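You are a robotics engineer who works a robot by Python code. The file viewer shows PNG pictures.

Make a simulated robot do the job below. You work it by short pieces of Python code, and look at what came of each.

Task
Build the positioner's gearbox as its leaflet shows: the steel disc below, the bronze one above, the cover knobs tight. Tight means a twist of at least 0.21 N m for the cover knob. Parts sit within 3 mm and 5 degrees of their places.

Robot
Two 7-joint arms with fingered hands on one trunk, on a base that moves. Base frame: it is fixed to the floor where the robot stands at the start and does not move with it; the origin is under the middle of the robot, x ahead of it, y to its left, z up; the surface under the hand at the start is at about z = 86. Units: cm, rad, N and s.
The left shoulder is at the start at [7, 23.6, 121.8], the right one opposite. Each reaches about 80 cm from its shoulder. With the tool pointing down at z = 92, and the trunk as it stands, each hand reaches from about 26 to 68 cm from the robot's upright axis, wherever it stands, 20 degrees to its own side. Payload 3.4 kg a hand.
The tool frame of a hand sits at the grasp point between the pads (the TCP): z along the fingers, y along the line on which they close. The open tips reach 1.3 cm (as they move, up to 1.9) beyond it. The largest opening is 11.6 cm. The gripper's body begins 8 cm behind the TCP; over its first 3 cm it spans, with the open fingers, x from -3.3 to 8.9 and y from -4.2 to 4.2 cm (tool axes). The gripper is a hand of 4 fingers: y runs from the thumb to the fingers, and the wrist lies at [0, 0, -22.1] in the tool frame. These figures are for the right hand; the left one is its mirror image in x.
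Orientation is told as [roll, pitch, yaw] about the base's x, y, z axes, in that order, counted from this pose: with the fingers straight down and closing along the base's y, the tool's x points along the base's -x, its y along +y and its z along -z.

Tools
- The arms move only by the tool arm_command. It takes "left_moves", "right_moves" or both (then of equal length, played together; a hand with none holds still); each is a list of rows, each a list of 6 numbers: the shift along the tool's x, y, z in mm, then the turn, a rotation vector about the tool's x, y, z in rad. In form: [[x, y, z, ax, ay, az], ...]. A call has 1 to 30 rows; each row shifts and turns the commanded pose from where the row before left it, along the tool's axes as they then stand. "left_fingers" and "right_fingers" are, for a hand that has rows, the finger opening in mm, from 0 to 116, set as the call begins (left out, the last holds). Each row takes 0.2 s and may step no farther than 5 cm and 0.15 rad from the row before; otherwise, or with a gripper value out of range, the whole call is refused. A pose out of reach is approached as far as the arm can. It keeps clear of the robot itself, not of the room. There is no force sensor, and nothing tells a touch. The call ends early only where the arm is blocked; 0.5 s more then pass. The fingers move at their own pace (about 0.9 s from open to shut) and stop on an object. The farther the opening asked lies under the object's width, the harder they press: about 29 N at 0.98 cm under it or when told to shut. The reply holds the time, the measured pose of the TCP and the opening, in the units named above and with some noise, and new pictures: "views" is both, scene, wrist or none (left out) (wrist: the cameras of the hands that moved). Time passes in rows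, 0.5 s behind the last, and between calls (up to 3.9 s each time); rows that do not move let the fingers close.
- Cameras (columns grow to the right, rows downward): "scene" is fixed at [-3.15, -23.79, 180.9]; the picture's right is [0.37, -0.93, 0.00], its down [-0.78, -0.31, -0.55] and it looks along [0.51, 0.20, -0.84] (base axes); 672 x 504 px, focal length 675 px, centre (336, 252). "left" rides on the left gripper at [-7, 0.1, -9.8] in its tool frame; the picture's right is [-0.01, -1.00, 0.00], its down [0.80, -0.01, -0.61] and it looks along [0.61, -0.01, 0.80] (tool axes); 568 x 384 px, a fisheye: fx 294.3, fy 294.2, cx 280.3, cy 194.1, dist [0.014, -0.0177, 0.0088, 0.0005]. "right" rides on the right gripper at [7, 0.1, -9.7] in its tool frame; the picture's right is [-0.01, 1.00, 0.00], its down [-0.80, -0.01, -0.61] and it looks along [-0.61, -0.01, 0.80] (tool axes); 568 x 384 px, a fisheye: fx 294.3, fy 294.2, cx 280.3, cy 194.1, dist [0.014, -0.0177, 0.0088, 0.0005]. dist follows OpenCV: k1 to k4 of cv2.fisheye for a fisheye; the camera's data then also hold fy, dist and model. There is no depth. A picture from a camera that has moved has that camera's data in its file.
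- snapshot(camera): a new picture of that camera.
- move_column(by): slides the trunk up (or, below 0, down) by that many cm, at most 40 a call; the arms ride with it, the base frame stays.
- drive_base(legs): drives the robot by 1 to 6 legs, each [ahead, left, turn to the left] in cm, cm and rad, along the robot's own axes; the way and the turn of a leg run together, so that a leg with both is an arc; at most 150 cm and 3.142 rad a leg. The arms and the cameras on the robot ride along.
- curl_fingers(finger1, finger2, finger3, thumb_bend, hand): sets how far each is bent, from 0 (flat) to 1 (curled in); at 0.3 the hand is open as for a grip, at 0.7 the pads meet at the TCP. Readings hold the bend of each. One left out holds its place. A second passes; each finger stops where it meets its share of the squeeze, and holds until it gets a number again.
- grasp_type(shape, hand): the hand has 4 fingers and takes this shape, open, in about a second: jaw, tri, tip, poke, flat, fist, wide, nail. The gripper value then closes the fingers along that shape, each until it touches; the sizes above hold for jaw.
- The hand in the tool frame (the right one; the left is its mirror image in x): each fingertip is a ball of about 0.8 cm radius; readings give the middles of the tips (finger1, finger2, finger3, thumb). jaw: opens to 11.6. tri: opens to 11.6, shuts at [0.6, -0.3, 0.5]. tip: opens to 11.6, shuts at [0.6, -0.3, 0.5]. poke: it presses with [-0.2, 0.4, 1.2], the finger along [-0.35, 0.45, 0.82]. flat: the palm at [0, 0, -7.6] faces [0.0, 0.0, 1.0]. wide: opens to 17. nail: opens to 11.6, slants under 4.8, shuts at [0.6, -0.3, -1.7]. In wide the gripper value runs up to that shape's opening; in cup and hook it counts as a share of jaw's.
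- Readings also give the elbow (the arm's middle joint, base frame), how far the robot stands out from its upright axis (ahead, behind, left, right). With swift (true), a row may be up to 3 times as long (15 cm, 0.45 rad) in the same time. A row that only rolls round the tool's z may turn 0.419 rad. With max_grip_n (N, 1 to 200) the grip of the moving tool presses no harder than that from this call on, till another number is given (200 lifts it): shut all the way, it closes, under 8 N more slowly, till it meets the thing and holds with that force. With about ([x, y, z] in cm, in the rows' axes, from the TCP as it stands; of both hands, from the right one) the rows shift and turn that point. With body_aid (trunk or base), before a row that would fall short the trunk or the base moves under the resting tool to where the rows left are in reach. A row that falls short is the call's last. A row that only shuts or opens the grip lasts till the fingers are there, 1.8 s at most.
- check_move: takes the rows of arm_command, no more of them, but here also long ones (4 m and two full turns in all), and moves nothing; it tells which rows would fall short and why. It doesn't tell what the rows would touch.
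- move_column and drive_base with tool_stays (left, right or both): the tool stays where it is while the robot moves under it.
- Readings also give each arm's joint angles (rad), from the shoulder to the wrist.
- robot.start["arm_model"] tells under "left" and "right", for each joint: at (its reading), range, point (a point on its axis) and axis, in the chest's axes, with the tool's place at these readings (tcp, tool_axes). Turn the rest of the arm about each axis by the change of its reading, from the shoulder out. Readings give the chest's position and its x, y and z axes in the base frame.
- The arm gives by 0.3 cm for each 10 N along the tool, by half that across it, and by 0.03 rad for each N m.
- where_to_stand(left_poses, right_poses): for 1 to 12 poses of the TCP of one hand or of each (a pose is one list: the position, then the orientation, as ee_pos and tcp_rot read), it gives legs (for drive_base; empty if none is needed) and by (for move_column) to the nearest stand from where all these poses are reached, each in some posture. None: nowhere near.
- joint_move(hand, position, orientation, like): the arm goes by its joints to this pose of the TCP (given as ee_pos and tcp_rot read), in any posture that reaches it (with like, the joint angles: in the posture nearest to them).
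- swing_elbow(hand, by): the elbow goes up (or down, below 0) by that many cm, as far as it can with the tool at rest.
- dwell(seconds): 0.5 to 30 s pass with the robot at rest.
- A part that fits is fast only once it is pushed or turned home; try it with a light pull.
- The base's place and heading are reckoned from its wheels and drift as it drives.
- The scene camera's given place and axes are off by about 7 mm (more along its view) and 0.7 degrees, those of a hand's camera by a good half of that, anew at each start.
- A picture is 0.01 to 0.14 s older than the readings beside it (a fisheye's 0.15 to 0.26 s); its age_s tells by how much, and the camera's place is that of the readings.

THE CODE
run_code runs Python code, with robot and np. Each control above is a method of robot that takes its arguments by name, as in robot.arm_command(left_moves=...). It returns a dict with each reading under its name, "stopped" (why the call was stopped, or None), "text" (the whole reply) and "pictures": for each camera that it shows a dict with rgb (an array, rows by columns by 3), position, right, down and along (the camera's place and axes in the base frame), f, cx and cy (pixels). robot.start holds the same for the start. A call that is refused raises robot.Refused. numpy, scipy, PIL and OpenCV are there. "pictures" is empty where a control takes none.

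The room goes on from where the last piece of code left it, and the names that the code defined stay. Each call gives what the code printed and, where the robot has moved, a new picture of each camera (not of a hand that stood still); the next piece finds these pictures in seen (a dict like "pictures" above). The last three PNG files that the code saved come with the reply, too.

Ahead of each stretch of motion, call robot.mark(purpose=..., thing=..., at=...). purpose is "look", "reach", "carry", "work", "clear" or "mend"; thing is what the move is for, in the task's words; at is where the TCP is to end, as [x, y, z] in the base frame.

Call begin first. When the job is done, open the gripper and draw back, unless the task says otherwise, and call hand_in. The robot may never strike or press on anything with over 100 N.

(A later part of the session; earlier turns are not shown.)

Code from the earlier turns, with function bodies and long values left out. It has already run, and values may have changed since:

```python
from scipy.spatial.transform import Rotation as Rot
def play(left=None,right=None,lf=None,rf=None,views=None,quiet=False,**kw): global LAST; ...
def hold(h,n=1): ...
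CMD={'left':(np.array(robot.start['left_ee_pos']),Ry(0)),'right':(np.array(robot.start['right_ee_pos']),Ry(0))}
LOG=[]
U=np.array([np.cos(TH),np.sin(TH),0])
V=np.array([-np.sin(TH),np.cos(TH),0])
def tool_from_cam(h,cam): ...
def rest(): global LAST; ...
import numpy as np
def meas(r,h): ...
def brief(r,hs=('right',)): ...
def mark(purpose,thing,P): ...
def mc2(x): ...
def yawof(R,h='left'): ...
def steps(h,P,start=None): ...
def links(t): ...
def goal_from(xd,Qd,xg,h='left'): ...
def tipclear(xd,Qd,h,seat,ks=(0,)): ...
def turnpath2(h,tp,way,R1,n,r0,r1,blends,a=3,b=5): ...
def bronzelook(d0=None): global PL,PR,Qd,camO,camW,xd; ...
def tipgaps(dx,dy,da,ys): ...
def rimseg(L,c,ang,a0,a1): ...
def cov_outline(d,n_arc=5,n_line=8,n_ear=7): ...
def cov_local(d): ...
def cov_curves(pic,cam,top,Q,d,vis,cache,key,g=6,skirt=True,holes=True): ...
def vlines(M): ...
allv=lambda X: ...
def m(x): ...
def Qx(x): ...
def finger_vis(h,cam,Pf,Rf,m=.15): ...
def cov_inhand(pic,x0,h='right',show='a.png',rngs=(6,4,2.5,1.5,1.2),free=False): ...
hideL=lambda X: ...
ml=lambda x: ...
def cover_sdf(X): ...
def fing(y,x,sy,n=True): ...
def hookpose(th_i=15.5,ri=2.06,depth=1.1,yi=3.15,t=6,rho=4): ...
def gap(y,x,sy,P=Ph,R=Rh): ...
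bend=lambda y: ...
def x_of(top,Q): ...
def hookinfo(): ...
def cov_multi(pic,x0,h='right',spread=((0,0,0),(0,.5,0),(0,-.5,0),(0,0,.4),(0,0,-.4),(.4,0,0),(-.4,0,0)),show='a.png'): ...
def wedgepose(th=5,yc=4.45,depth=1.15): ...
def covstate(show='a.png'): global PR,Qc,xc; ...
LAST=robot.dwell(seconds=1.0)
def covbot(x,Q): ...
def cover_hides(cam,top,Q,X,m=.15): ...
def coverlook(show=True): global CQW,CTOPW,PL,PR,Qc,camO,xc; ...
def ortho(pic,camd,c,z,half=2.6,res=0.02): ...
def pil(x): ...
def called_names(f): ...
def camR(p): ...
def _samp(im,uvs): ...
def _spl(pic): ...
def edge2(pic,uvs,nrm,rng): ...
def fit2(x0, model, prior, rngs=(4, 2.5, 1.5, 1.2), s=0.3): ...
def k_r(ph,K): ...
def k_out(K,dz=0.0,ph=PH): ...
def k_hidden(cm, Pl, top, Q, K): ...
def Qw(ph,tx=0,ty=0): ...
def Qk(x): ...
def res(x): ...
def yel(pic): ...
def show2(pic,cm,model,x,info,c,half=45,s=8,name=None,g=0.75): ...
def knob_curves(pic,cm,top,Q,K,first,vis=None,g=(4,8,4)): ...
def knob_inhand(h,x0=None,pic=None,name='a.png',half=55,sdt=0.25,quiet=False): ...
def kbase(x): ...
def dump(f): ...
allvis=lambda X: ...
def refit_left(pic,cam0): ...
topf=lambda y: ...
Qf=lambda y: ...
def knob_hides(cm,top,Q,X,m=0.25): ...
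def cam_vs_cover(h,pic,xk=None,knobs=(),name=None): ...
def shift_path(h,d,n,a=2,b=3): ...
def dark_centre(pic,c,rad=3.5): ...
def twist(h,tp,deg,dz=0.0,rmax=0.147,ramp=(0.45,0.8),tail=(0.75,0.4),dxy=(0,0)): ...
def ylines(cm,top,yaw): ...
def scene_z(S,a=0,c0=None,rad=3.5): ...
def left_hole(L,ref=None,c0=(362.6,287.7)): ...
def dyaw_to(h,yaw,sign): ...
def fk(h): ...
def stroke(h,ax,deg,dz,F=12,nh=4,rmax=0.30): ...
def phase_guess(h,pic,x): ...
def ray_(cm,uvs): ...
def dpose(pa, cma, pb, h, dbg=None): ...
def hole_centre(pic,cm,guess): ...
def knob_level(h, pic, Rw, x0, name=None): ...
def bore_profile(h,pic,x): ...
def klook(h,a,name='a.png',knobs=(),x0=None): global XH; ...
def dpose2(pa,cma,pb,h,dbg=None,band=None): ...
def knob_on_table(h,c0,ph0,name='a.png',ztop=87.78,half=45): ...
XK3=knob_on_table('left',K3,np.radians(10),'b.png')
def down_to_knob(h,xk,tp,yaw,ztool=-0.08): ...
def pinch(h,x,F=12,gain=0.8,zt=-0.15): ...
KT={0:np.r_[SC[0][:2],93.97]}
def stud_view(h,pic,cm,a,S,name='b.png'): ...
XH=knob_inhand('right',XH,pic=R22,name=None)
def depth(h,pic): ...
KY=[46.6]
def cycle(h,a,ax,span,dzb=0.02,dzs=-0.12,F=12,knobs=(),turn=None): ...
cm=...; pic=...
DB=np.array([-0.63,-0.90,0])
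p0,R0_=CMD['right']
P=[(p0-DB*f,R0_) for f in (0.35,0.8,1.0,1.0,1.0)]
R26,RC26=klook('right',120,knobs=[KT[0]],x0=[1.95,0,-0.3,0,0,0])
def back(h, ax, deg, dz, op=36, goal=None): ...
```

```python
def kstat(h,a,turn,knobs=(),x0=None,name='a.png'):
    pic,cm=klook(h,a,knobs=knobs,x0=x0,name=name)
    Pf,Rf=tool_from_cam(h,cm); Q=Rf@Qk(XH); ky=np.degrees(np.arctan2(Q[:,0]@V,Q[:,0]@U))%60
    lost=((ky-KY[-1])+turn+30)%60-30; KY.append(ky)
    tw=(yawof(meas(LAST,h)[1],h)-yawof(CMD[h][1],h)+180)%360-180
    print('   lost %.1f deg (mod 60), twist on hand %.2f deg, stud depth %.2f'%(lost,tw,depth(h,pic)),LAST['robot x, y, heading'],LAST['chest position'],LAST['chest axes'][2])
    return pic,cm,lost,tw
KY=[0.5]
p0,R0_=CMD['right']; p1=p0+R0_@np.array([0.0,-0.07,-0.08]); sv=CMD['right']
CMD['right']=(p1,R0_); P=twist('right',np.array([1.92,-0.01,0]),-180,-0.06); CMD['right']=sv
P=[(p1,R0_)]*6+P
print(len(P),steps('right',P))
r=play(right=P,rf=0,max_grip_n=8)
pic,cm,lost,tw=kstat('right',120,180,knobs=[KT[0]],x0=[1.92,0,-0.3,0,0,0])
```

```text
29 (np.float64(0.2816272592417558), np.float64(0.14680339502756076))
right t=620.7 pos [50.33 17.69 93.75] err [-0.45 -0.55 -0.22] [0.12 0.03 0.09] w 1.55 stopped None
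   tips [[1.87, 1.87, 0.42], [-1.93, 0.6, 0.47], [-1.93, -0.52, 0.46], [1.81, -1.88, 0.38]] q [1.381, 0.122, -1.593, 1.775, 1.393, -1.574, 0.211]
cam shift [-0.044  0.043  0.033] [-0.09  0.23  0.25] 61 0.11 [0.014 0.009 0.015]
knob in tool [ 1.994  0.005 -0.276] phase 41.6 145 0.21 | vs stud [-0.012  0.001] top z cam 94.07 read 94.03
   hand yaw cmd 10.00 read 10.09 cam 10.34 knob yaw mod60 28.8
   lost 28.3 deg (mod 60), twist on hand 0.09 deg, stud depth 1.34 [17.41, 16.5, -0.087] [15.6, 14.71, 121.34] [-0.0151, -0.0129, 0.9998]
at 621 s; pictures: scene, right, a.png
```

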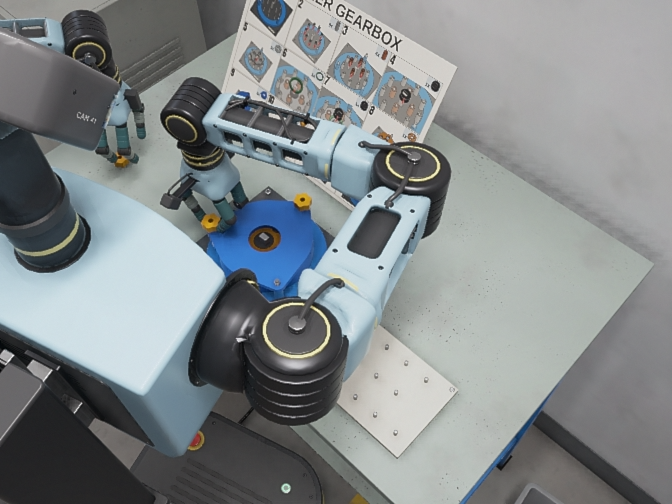

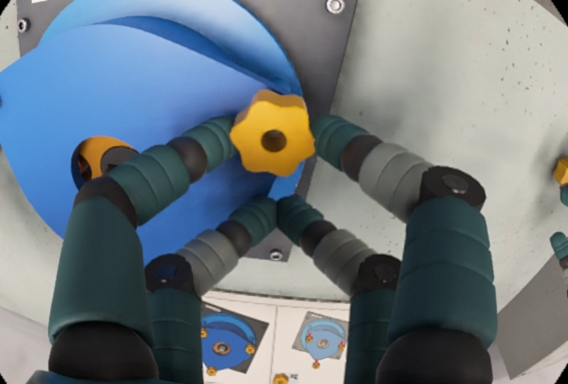

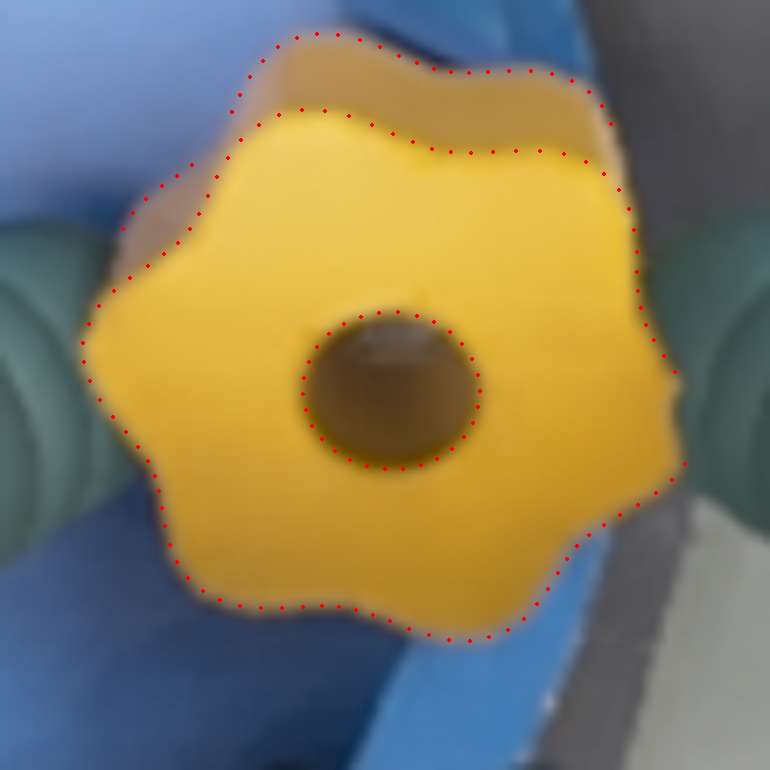

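```python
P=twist('right',np.array([1.96,0.0,0]),-150,-0.05)
r=play(right=P+[P[-1]])
pic,cm,lost,tw=kstat('right',120,150,knobs=[KT[0]])
```

```text
right t=625.5 pos [46.42 17.66 93.75] err [-0.58 -0.44 -0.17] [ 0.29 -0.15  0.09] w 1.55 stopped None
   tips [[2.01, 1.99, 0.46], [-1.93, 0.6, 0.47], [-1.93, -0.52, 0.46], [1.8, -1.77, 0.32]] q [1.171, 0.127, -1.463, 1.911, 1.227, -1.756, 2.906]
cam shift [-0.019  0.014 -0.002] [-0.22  0.    0.15] 56 0.12 [0.017 0.009 0.013]
knob in tool [ 2.023  0.08  -0.229] phase 38.9 132 0.23 | vs stud [0.001 0.034] top z cam 93.98 read 93.99
   hand yaw cmd -140.00 read -139.91 cam -139.75 knob yaw mod60 1.3
   lost 2.6 deg (mod 60), twist on hand 0.09 deg, stud depth 1.08 [17.42, 16.51, -0.087] [15.74, 14.7, 121.49] [-0.0147, -0.0126, 0.9998]
at 625 s; pictures: scene, right, a.png
```

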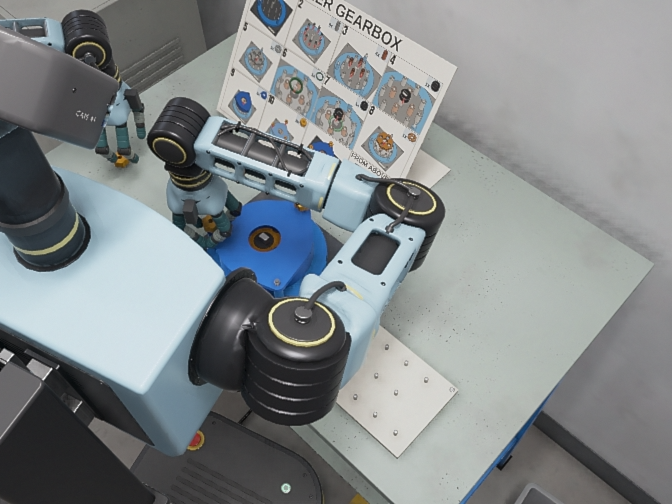

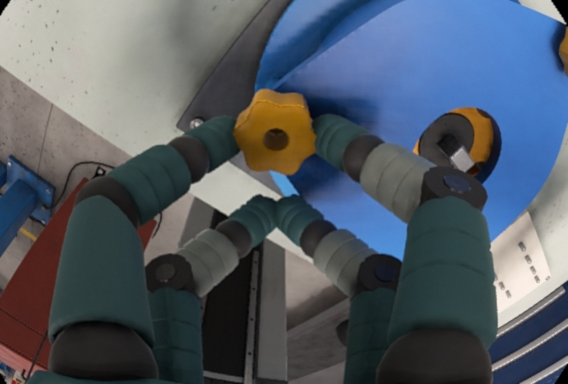

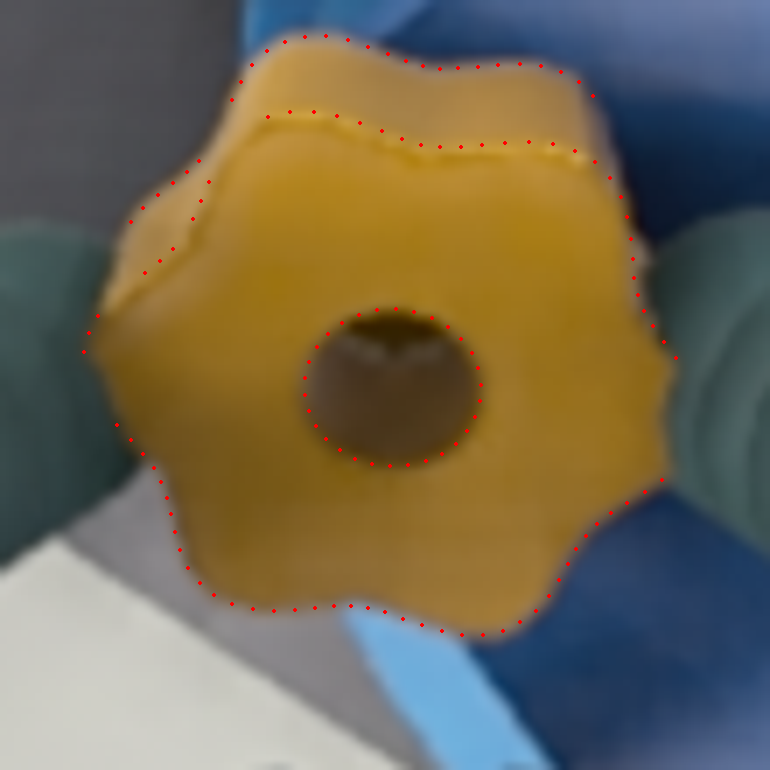

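```python
r=back('right',XH,330,0.06,op=36)
pic,cm,lost,tw=kstat('right',120,0,knobs=[KT[0]],x0=[1.9,0,-0.25,0,0,0],name=None)
def close_on(h,F,n=9,zt=-0.25):
    sx=1 if h=='right' else -1
    d=np.array([XH[0]-1.9*sx,XH[1]-0.0,XH[2]-zt])*0.75; d[np.abs(d)<0.05]=0
    p0,R0_=CMD[h]; return [(p0+R0_@d,R0_)]*n
def twist_from(h,start,*a,**k):
    sv=CMD[h]; CMD[h]=start
    try: return twist(h,*a,**k)
    finally: CMD[h]=sv
P=close_on('right',8); P=P+twist_from('right',P[-1],np.array([1.91,0,0]),-100,-0.03)
r=play(right=P+[P[-1]],rf=0,max_grip_n=8)
pic,cm,lost,tw=kstat('right',120,100,knobs=[KT[0]],x0=[1.92,0,-0.25,0,0,0])
```

```text
right t=631.2 pos [46.64 18.56 93.82] err [-0.46 -0.47 -0.16] [0.15 0.14 0.  ] w 3.6 stopped None
   tips [[1.9, 2.57, 0.37], [-1.87, 2.62, 0.51], [-1.95, -2.57, 0.59], [1.89, -2.55, 0.45]] q [1.494, 0.087, -1.703, 1.874, 1.471, -1.47, -2.787]
cam shift [-0.229  0.048 -0.021] [ 0.01 -0.14 -0.03] 64 0.1 [0.017 0.007 0.01 ]
knob in tool [ 2.012 -0.013 -0.175] phase 9.1 150 0.21 | vs stud [0.02  0.011] top z cam 93.97 read 93.99
   hand yaw cmd -170.00 read -170.00 cam -170.03 knob yaw mod60 0.9
   lost -0.4 deg (mod 60), twist on hand 0.00 deg, stud depth 1.12 [17.41, 16.5, -0.087] [15.53, 14.73, 121.62] [-0.015, -0.0126, 0.9998]
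right t=636.2 pos [49.24 19.88 93.73] err [-0.54 -0.47 -0.17] [ 0.13  0.01 -0.09] w 1.44 stopped None
   tips [[1.83, 2.14, 0.42], [-1.84, 0.55, 0.5], [-1.95, -0.53, 0.5], [1.78, -1.82, 0.36]] q [1.447, 0.044, -1.653, 1.744, 1.449, -1.517, -1.131]
cam shift [-0.056  0.034 -0.01 ] [-0.4   0.14  0.9 ] 38 0.11 [0.018 0.011 0.017]
knob in tool [ 1.893  0.083 -0.238] phase 58.1 151 0.11 | vs stud [0.048 0.024] top z cam 93.97 read 93.96
   hand yaw cmd 90.00 read 89.91 cam 90.81 knob yaw mod60 32.7
   lost 11.8 deg (mod 60), twist on hand -0.09 deg, stud depth 1.33 [17.41, 16.49, -0.087] [15.62, 14.72, 121.18] [-0.0153, -0.013, 0.9998]
at 636 s; pictures: scene, right, a.png
```

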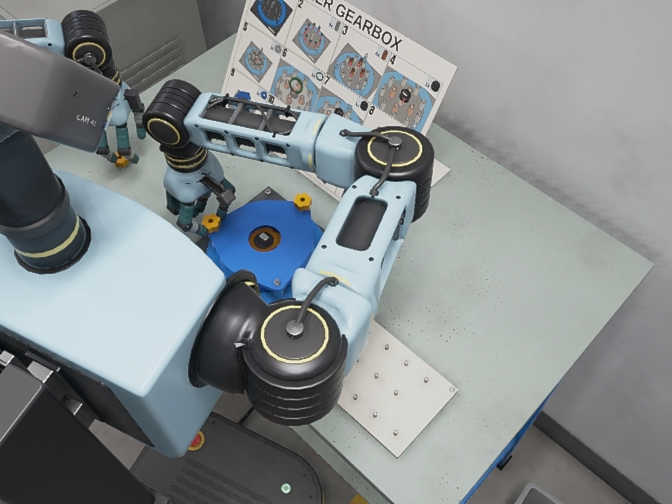

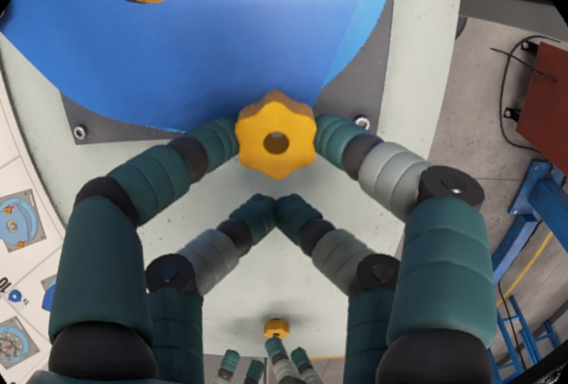

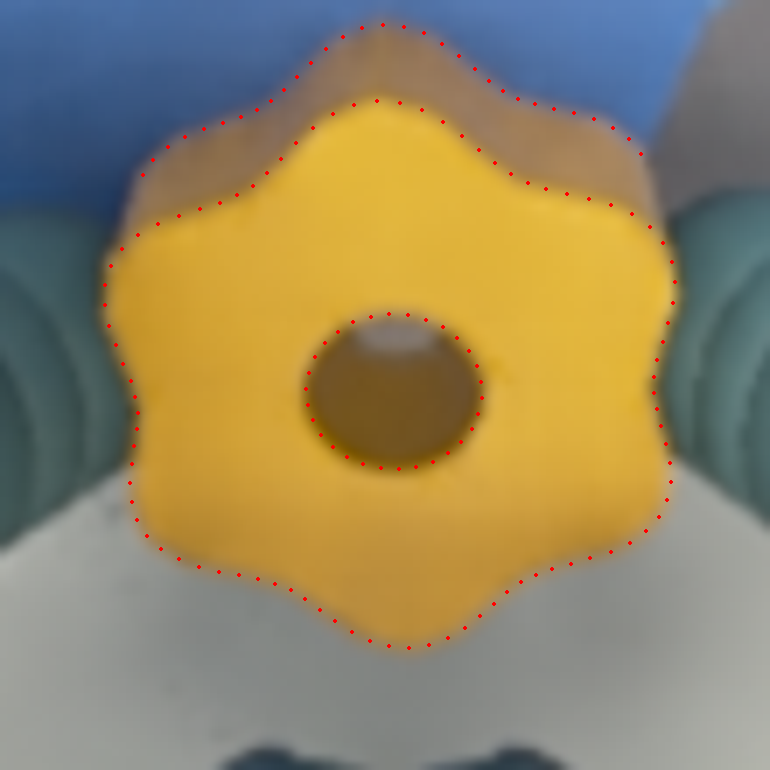

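```python
def tighten(h,a,knobs,nmax=4,step=50,first_hold=4):
    sx=1 if h=='right' else -1
    for i in range(nmax):
        P=twist(h,np.array([XH[0]*0.5+0.95*sx,XH[1]*0.5,0]),-step,-0.01,rmax=0.12,ramp=(0.5,),tail=(0.5,))
        P=(hold(h,first_hold) if i==0 else [])+P+[P[-1]]*3
        r=play(**{h:P,fk(h):0},max_grip_n=200)
        pic,cm,lost,tw=kstat(h,a,step,knobs=knobs)
        if tw>0.6 or abs(lost)>8 or abs(abs(XH[0])-1.92)>0.25: break
    return pic,cm,lost,tw
R28,RC28,lost,tw=tighten('right',120,[KT[0]])
```

```text
right t=639.6 pos [50.19 18.62 93.57] err [-0.65 -0.52 -0.32] [ 0.09 -0.09  0.06] w 1.37 stopped None
   tips [[1.88, 1.9, 0.34], [-1.92, 0.48, 0.38], [-1.94, -0.46, 0.42], [1.8, -1.7, 0.47]] q [1.408, 0.087, -1.623, 1.747, 1.414, -1.546, -0.298]
cam shift [0.032 0.033 0.141] [-0.22 -0.04 -0.03] 55 0.11 [0.015 0.009 0.013]
knob in tool [ 1.933  0.086 -0.244] phase -3.9 149 0.17 | vs stud [-0.004 -0.004] top z cam 93.95 read 93.81
   hand yaw cmd 40.00 read 40.06 cam 40.03 knob yaw mod60 43.9
   lost 1.2 deg (mod 60), twist on hand 0.06 deg, stud depth 1.34 [17.4, 16.5, -0.087] [15.59, 14.57, 121.48] [-0.0153, -0.0129, 0.9998]
right t=642.0 pos [49.9  17.06 93.57] err [-0.68 -0.49 -0.31] [ 0.   -0.   -0.08] w 1.37 stopped None
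   tips [[1.88, 1.9, 0.34], [-1.92, 0.48, 0.38], [-1.94, -0.46, 0.42], [1.8, -1.7, 0.47]] q [1.363, 0.148, -1.588, 1.808, 1.375, -1.585, 0.569]
cam shift [ 0.024 -0.017  0.161] [ 0.04 -0.06  0.03] 96 0.19 [0.013 0.01  0.018]
knob in tool [ 1.965  0.083 -0.259] phase 54.4 143 0.13 | vs stud [-0.032  0.004] top z cam 93.99 read 93.83
   hand yaw cmd -10.00 read -10.08 cam -10.04 knob yaw mod60 55.5
   lost 1.6 deg (mod 60), twist on hand -0.08 deg, stud depth 1.09 [17.41, 16.51, -0.087] [15.65, 14.79, 121.64] [-0.0153, -0.0126, 0.9998]
right t=645.0 pos [48.65 16.35 93.56] err [-0.53 -0.36 -0.31] [-0.19  0.15  0.36] w 1.36 stopped None
   tips [[1.92, 1.8, 0.39], [-1.92, 0.48, 0.38], [-1.94, -0.46, 0.42], [1.78, -1.8, 0.43]] q [1.288, 0.178, -1.536, 1.878, 1.319, -1.655, 1.457]
cam shift [-0.065 -0.06   0.145] [-0.12  0.    0.07] 43 0.09 [0.026 0.017 0.021]
knob in tool [ 1.962  0.021 -0.28 ] phase 47.6 133 0.22 | vs stud [-0.011  0.067] top z cam 93.98 read 93.83
   hand yaw cmd -60.00 read -59.64 cam -59.57 knob yaw mod60 12.8
   lost 7.3 deg (mod 60), twist on hand 0.36 deg, stud depth 1.05 [17.4, 16.3, -0.084] [15.7, 14.76, 121.64] [-0.0148, -0.0123, 0.9998]
right t=648.0 pos [46.97 16.29 93.65] err [-0.65 -0.92 -0.21] [-0.37  0.19  0.46] w 1.38 stopped None
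   tips [[1.98, 1.66, 0.27], [-1.92, 0.48, 0.38], [-1.94, -0.46, 0.42], [1.82, -1.66, 0.43]] q [1.229, 0.162, -1.499, 1.918, 1.276, -1.716, 2.37]
cam shift [-0.229  0.045  0.052] [-0.19  0.02 -0.02] 69 0.1 [0.013 0.006 0.013]
knob in tool [ 2.479 -0.067 -0.253] phase 22.1 130 0.23 | vs stud [0.016 0.05 ] top z cam 93.93 read 93.89
   hand yaw cmd -110.00 read -109.54 cam -109.56 knob yaw mod60 48.4
   lost 25.5 deg (mod 60), twist on hand 0.46 deg, stud depth 1.03 [17.35, 16.25, -0.084] [15.4, 14.48, 121.58] [-0.0166, -0.0145, 0.9998]
at 648 s; pictures: scene, right, a.png
```

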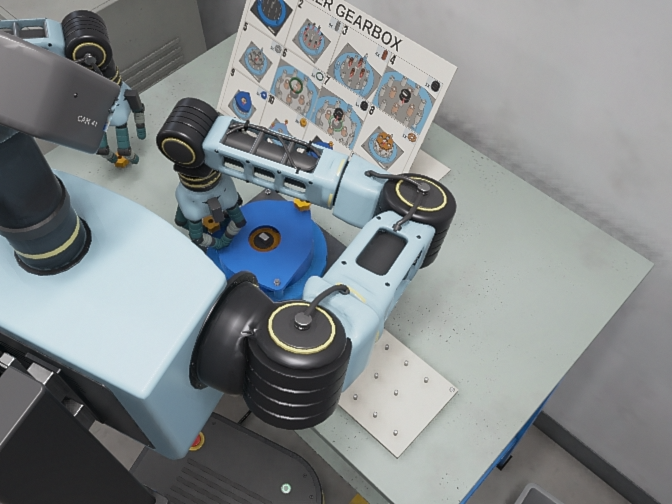

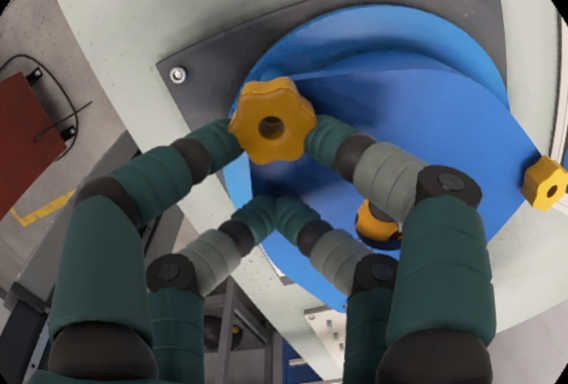

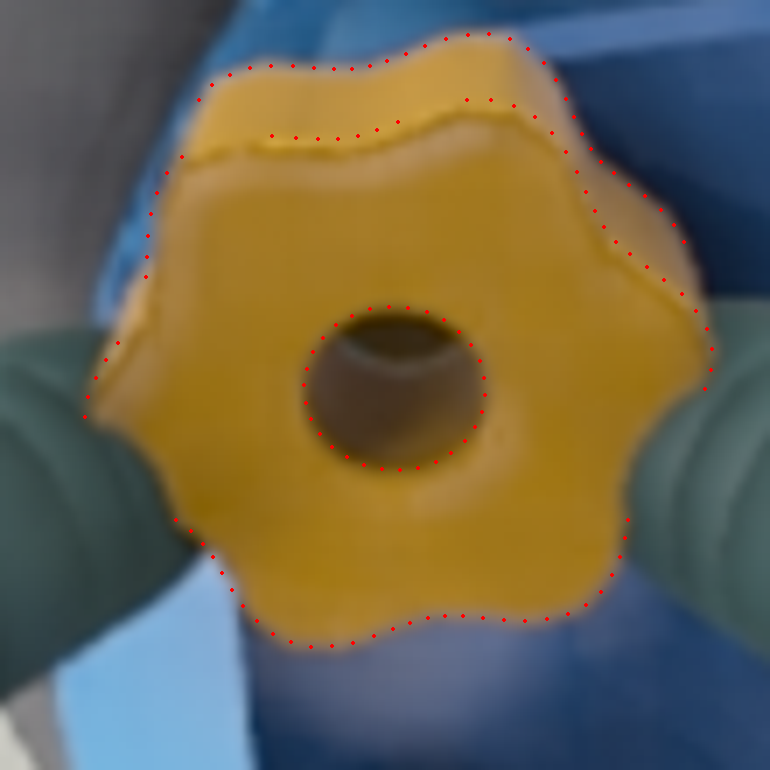

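```python
r=play(right=hold('right',2),rf=38)
R29,RC29,lost,tw=kstat('right',120,0,knobs=[KT[0]],x0=[2.1,0,-0.25,0,0,0])
dpose2(R28,RC28,R29,'right','b.png')
```

```text
right t=649.5 pos [47.06 16.71 93.68] err [-0.57 -0.5  -0.18] [-0.2  -0.13  0.23] w 3.88 stopped None
   tips [[1.91, 2.73, 0.51], [-1.94, 2.69, 0.53], [-1.9, -2.75, 0.51], [1.84, -2.68, 0.39]] q [1.229, 0.161, -1.497, 1.916, 1.272, -1.714, 2.372]
cam shift [-0.048 -0.025  0.069] [-0.16  0.04  0.08] 80 0.1 [0.014 0.006 0.014]
knob in tool [ 2.031 -0.045 -0.185] phase 21.8 145 0.25 | vs stud [-0.002  0.048] top z cam 93.93 read 93.86
   hand yaw cmd -110.00 read -109.77 cam -109.69 knob yaw mod60 48.5
   lost 0.1 deg (mod 60), twist on hand 0.23 deg, stud depth 1.04 [17.38, 16.29, -0.084] [15.75, 14.67, 121.49] [-0.0151, -0.0127, 0.9998]
hand moved [ 0.226  0.396 -0.138] turn deg [-0.001 -0.014  0.09 ] sd yaw 0.137 n 12 med px 0.14 -> twist -0.05 N m
at 650 s; pictures: scene, right, a.png, b.png
```

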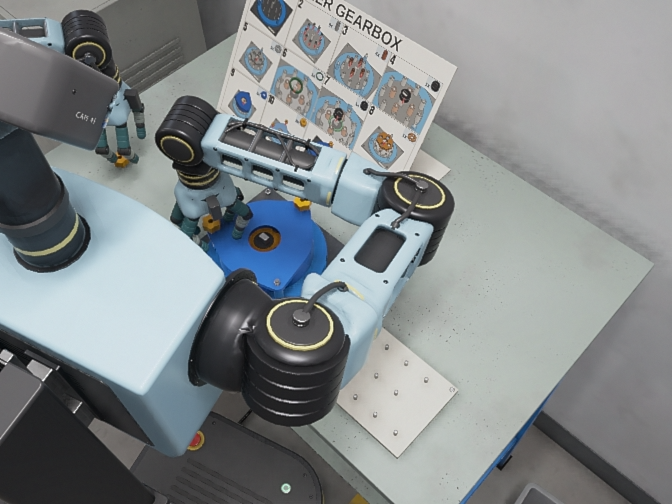

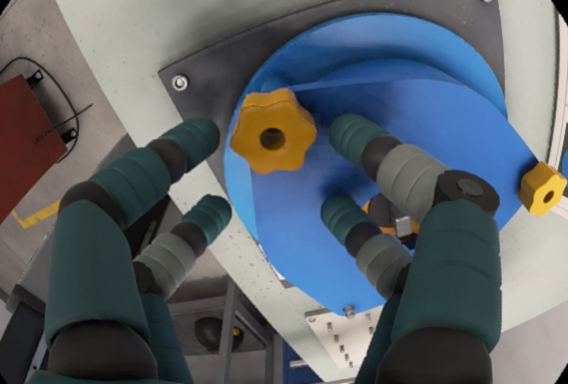

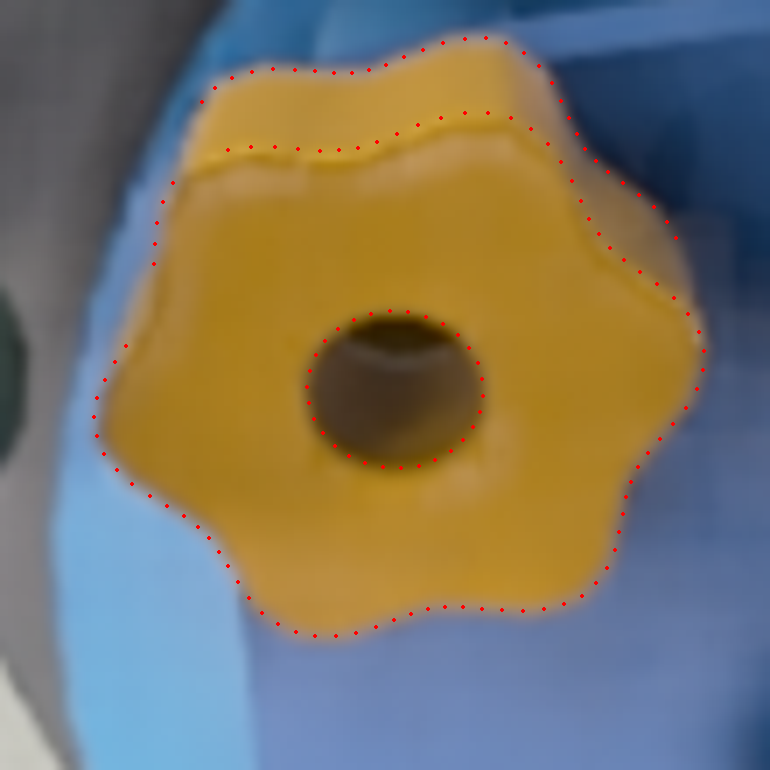

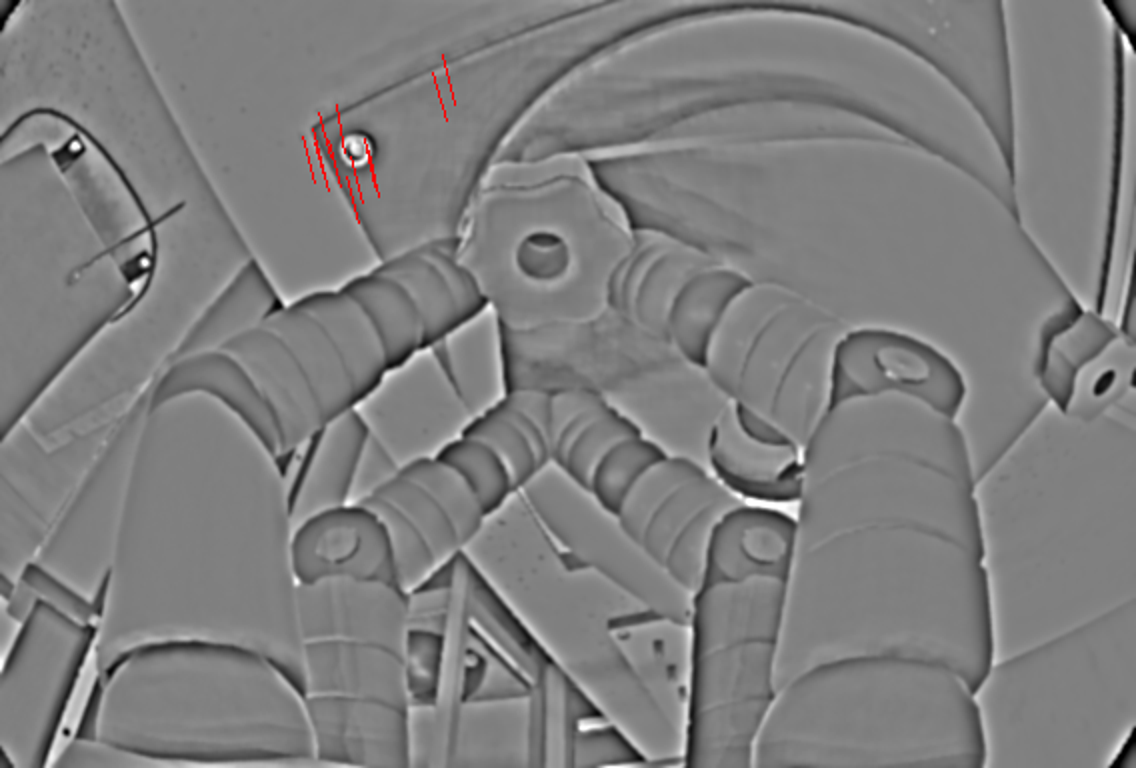

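```python
r=back('right',XH,70,-0.08,op=36,goal=np.array([1.82,0.0,0]))
pic,cm,lost,tw=kstat('right',120,0,knobs=[KT[0]],x0=[1.85,0,-0.25,0,0,0],name=None)
def close_on(h,F,n=9,zt=-0.25,xg=1.9):
    sx=1 if h=='right' else -1
    d=np.array([XH[0]-xg*sx,XH[1]-0.0,XH[2]-zt])*0.75; d[np.abs(d)<0.05]=0
    p0,R0_=CMD[h]; return [(p0+R0_@d,R0_)]*n
P=close_on('right',200,n=9,zt=-0.28,xg=1.82)
P=P+twist_from('right',P[-1],np.array([1.83,0,0]),-28,0,rmax=0.08,ramp=(0.5,),tail=(0.5,))
r=play(right=P+[P[-1]]*3,rf=0,max_grip_n=200)
R30,RC30,lost,tw=kstat('right',120,28,knobs=[KT[0]],x0=[1.85,0,-0.25,0,0,0])
```

```text
right t=651.6 pos [49.2  16.56 93.55] err [-0.61 -0.55 -0.23] [ 0.   -0.13  0.3 ] w 3.63 stopped None
   tips [[1.88, 2.59, 0.51], [-1.82, 2.56, 0.46], [-1.85, -2.62, 0.42], [1.77, -2.62, 0.35]] q [1.328, 0.166, -1.564, 1.852, 1.344, -1.618, 1.108]
cam shift [-0.087 -0.007  0.197] [-0.07 -0.02 -0.09] 82 0.12 [0.012 0.008 0.014]
knob in tool [ 1.828  0.049 -0.254] phase 32.0 144 0.24 | vs stud [-0.04   0.032] top z cam 94.00 read 93.80
   hand yaw cmd -40.00 read -39.70 cam -39.78 knob yaw mod60 48.2
   lost -0.3 deg (mod 60), twist on hand 0.30 deg, stud depth 1.07 [17.37, 16.28, -0.083] [15.57, 14.59, 121.58] [-0.0151, -0.0127, 0.9998]
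right t=656.1 pos [48.4  16.85 93.57] err [-0.54 -0.06 -0.21] [ 0.17 -0.29  0.4 ] w 1.56 stopped None
   tips [[1.88, 1.77, 0.34], [-1.95, 0.55, 0.45], [-1.9, -0.29, 0.45], [1.9, -1.7, 0.33]] q [1.281, 0.171, -1.532, 1.887, 1.307, -1.655, 1.611]
cam shift [-0.088 -0.071  0.082] [-0.01  0.2  -0.02] 51 0.19 [0.023 0.012 0.018]
knob in tool [ 1.438  0.028 -0.342] phase 9.3 129 0.22 | vs stud [-0.001  0.046] top z cam 94.00 read 93.92
   hand yaw cmd -68.00 read -67.60 cam -67.62 knob yaw mod60 43.1
   lost 22.8 deg (mod 60), twist on hand 0.40 deg, stud depth 1.06 [17.4, 16.33, -0.084] [15.74, 14.93, 121.54] [-0.0142, -0.0109, 0.9998]
at 656 s; pictures: scene, right, a.png
```

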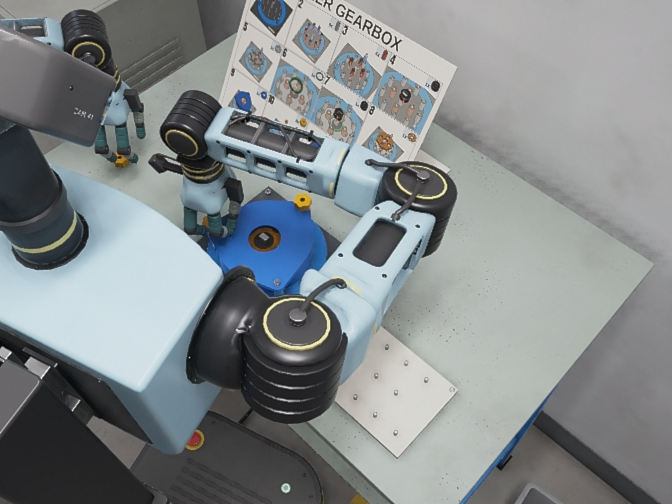

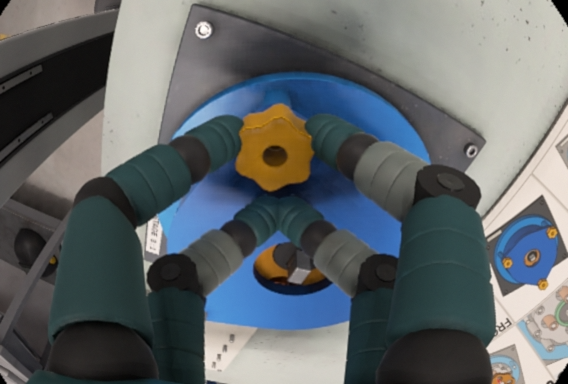

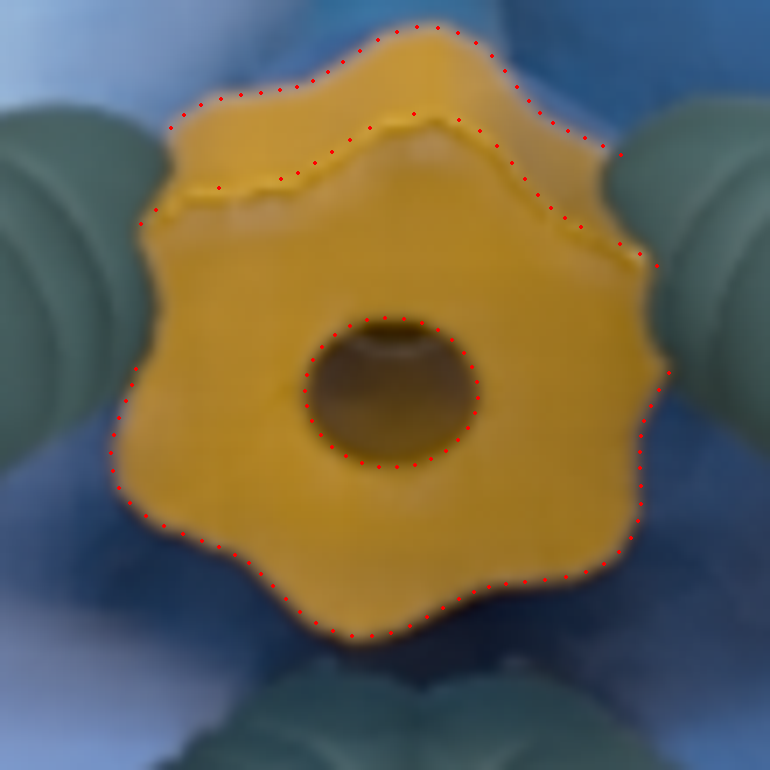

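```python
qa=np.array(LAST['right_joint angles']); ca=LAST['chest axes']
r=play(right=hold('right',3),rf=38)
R31,RC31,lost,tw=kstat('right',120,0,knobs=[KT[0]],x0=[1.8,0,-0.25,0,0,0])
print(np.round(np.array(LAST['right_joint angles'])-qa,3),ca[0],LAST['chest axes'][0])
dpose2(R30,RC30,R31,'right','b.png')
```

```text
right t=657.5 pos [48.44 16.37 93.78] err [-0.51 -0.54  0.  ] [-0.06 -0.06 -0.  ] w 3.87 stopped None
   tips [[1.84, 2.7, 0.45], [-1.95, 2.73, 0.37], [-1.86, -2.67, 0.54], [1.9, -2.66, 0.37]] q [1.281, 0.176, -1.532, 1.888, 1.309, -1.658, 1.613]
cam shift [-0.151 -0.029 -0.087] [0.15 0.05 0.06] 69 0.19 [0.018 0.012 0.013]
knob in tool [ 1.841  0.054 -0.277] phase 9.0 147 0.2 | vs stud [0.011 0.012] top z cam 93.97 read 94.05
   hand yaw cmd -68.00 read -68.00 cam -67.94 knob yaw mod60 43.0
   lost -0.0 deg (mod 60), twist on hand -0.00 deg, stud depth 1.06 [17.39, 16.29, -0.084] [15.61, 14.64, 121.53] [-0.0151, -0.013, 0.9998]
[ 0.     0.005  0.     0.001  0.002 -0.003  0.002] [0.9963, -0.085, 0.0132] [0.9962, -0.0854, 0.0139]
hand moved [-0.042 -0.433  0.031] turn deg [-0.143  0.025 -0.233] sd yaw 0.016 n 48 med px 0.04 -> twist 0.14 N m
at 658 s; pictures: scene, right, a.png, b.png
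```

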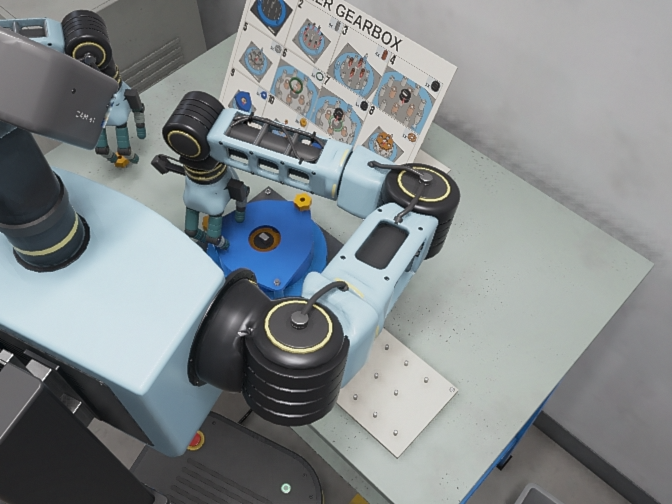

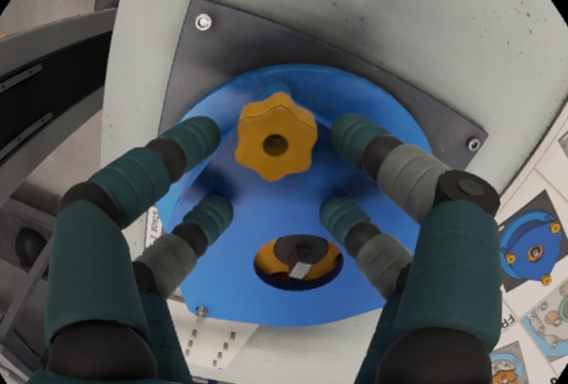

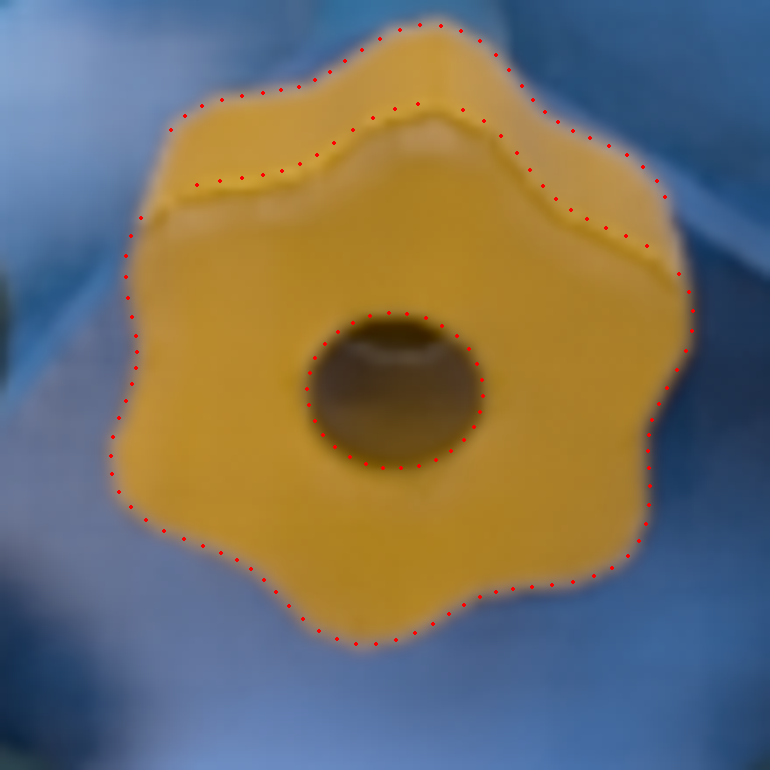

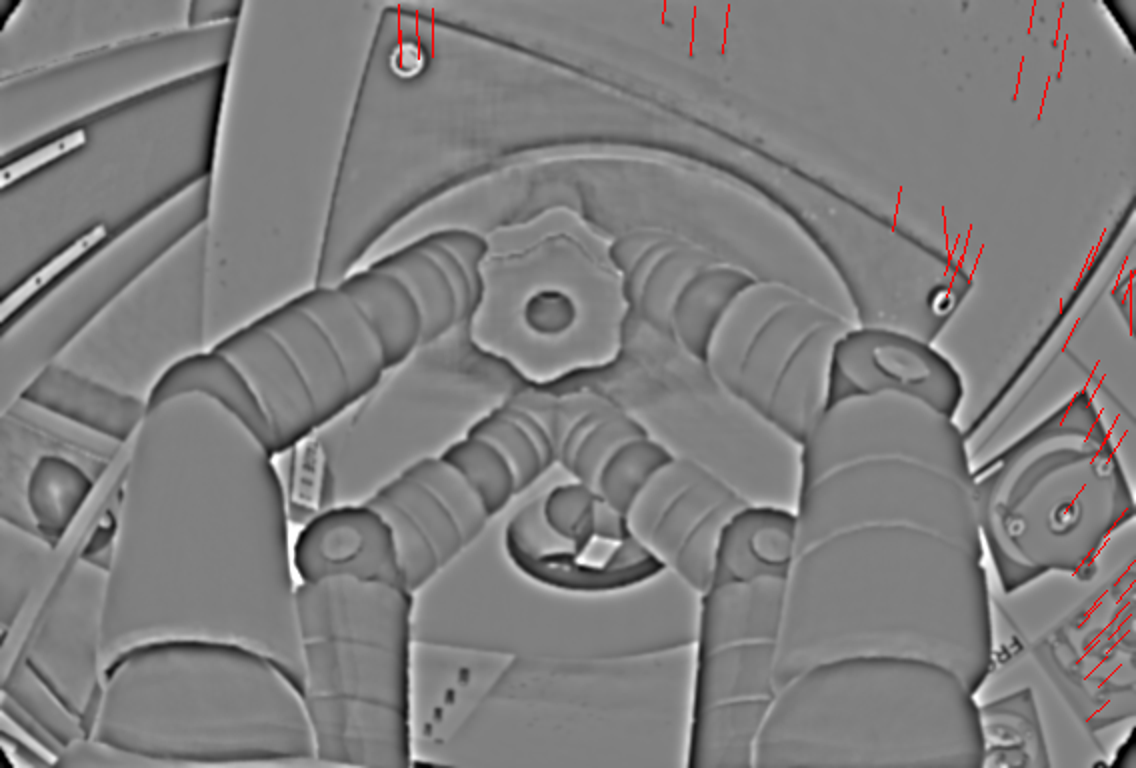

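```python
P=close_on('right',200,n=10,zt=-0.2,xg=1.88)
r=play(right=P,rf=0,max_grip_n=200)
R32,RC32,lost,tw=kstat('right',120,0,knobs=[KT[0]],x0=[1.88,0,-0.22,0,0,0],name=None)
qa=np.array(LAST['right_joint angles'])
P=twist('right',np.array([XH[0],XH[1],0]),-8,0,rmax=0.07,ramp=(),tail=())
r=play(right=P+[P[-1]]*3)
R33,RC33,lost,tw=kstat('right',120,8,knobs=[KT[0]])
x=dpose2(R32,RC32,R33,'right'); print('lag deg',8+np.degrees(x[5]), np.round(np.array(LAST['right_joint angles'])-qa,3))
```

```text
right t=660.3 pos [48.46 16.42 93.79] err [-0.49 -0.49 -0.04] [-0.   -0.17  0.06] w 1.5 stopped None
   tips [[1.88, 1.93, 0.36], [-1.88, 0.53, 0.52], [-1.93, -0.43, 0.53], [1.88, -1.79, 0.33]] q [1.281, 0.175, -1.532, 1.888, 1.309, -1.66, 1.616]
cam shift [-0.166 -0.047 -0.086] [-0.11  0.07 -0.02] 50 0.15 [0.025 0.012 0.02 ]
knob in tool [ 1.839  0.016 -0.254] phase 8.7 140 0.19 | vs stud [-0.021  0.042] top z cam 93.95 read 94.04
   hand yaw cmd -68.00 read -67.94 cam -67.96 knob yaw mod60 43.3
   lost 0.3 deg (mod 60), twist on hand 0.06 deg, stud depth 1.05 [17.39, 16.29, -0.084] [15.61, 14.67, 121.52] [-0.015, -0.0128, 0.9998]
right t=661.4 pos [48.13 16.35 93.65] err [-0.56 -0.58 -0.18] [-0.37 -0.12  0.49] w 1.46 stopped None
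   tips [[1.88, 1.93, 0.36], [-1.88, 0.53, 0.52], [-1.93, -0.43, 0.53], [1.88, -1.79, 0.33]] q [1.281, 0.171, -1.536, 1.89, 1.307, -1.662, 1.754]
cam shift [-0.088  0.044  0.039] [ 0.12  0.01 -0.01] 54 0.11 [0.02  0.012 0.017]
knob in tool [ 1.835  0.043 -0.288] phase 1.2 138 0.22 | vs stud [-0.006  0.038] top z cam 93.97 read 93.93
   hand yaw cmd -76.00 read -75.51 cam -75.52 knob yaw mod60 43.2
   lost 7.9 deg (mod 60), twist on hand 0.49 deg, stud depth 1.09 [17.39, 16.29, -0.084] [15.56, 14.77, 121.6] [-0.0151, -0.0128, 0.9998]
hand moved [ 0.135 -0.268  0.244] turn deg [-0.007 -0.05  -3.059] sd yaw 0.047 n 3 med px 0.05 -> twist 1.78 N m
lag deg 4.9405580354370695 [ 0.    -0.004 -0.004  0.002 -0.002 -0.002  0.138]
at 661 s; pictures: scene, right, a.png
```

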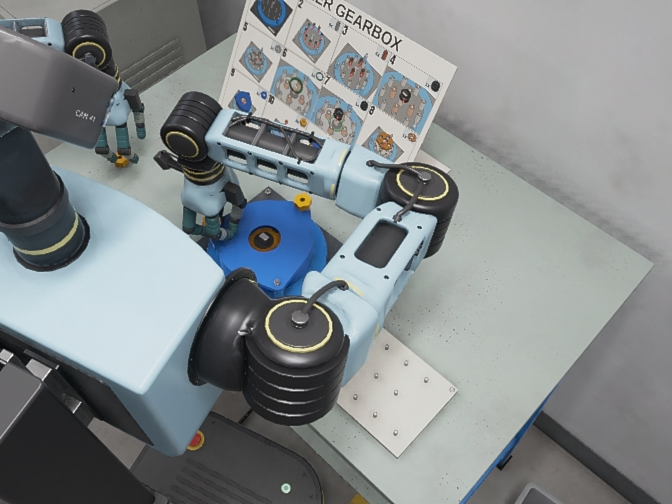

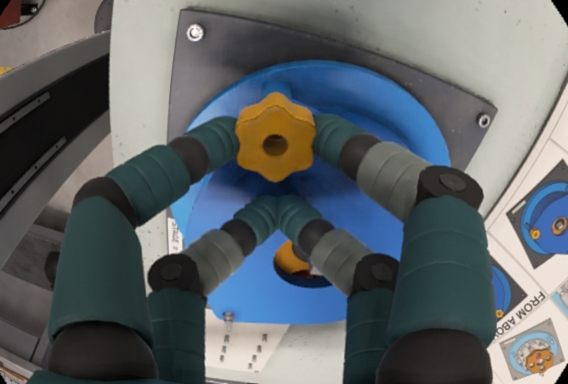

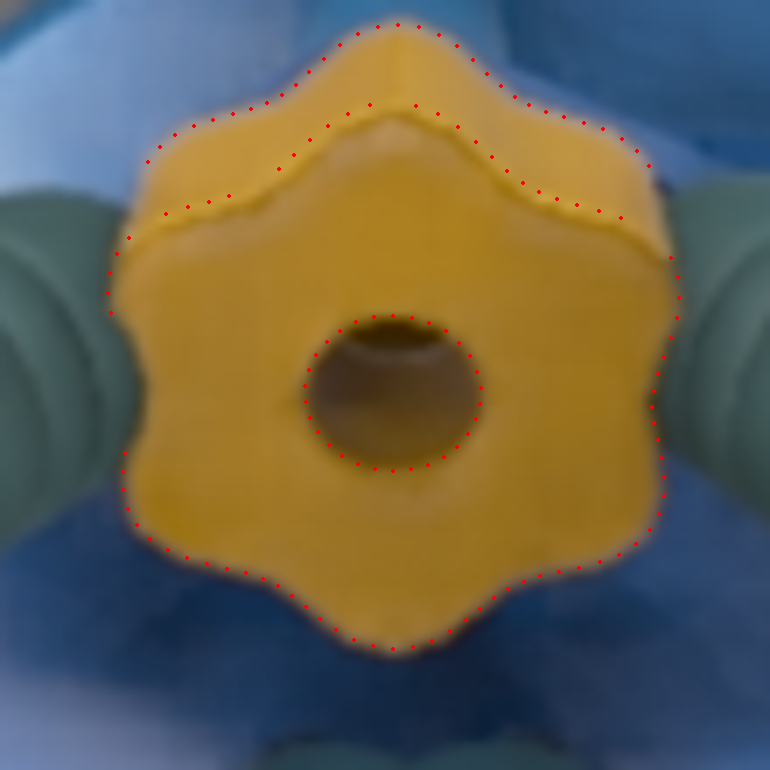

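```python
P=twist('right',np.array([XH[0],XH[1],0]),-9,0,rmax=0.08,ramp=(),tail=())
r=play(right=P+[P[-1]]*3)
R34,RC34,lost,tw=kstat('right',120,9,knobs=[KT[0]])
```

```text
right t=662.5 pos [47.88 16.51 93.63] err [-0.53 -0.49 -0.2 ] [0.03 0.11 0.55] w 1.46 stopped None
   tips [[1.88, 1.78, 0.41], [-1.88, 0.53, 0.52], [-1.93, -0.43, 0.53], [1.81, -1.66, 0.27]] q [1.262, 0.173, -1.522, 1.899, 1.297, -1.674, 1.913]
cam shift [-0.122 -0.066  0.063] [ 0.01  0.16 -0.15] 65 0.1 [0.018 0.01  0.016]
knob in tool [ 1.855  0.048 -0.276] phase 52.6 130 0.19 | vs stud [0.006 0.035] top z cam 93.97 read 93.91
   hand yaw cmd -85.00 read -84.45 cam -84.59 knob yaw mod60 42.8
   lost 8.6 deg (mod 60), twist on hand 0.55 deg, stud depth 1.04 [17.39, 16.29, -0.084] [15.55, 14.78, 121.6] [-0.0151, -0.0128, 0.9998]
at 663 s; pictures: scene, right, a.png
```

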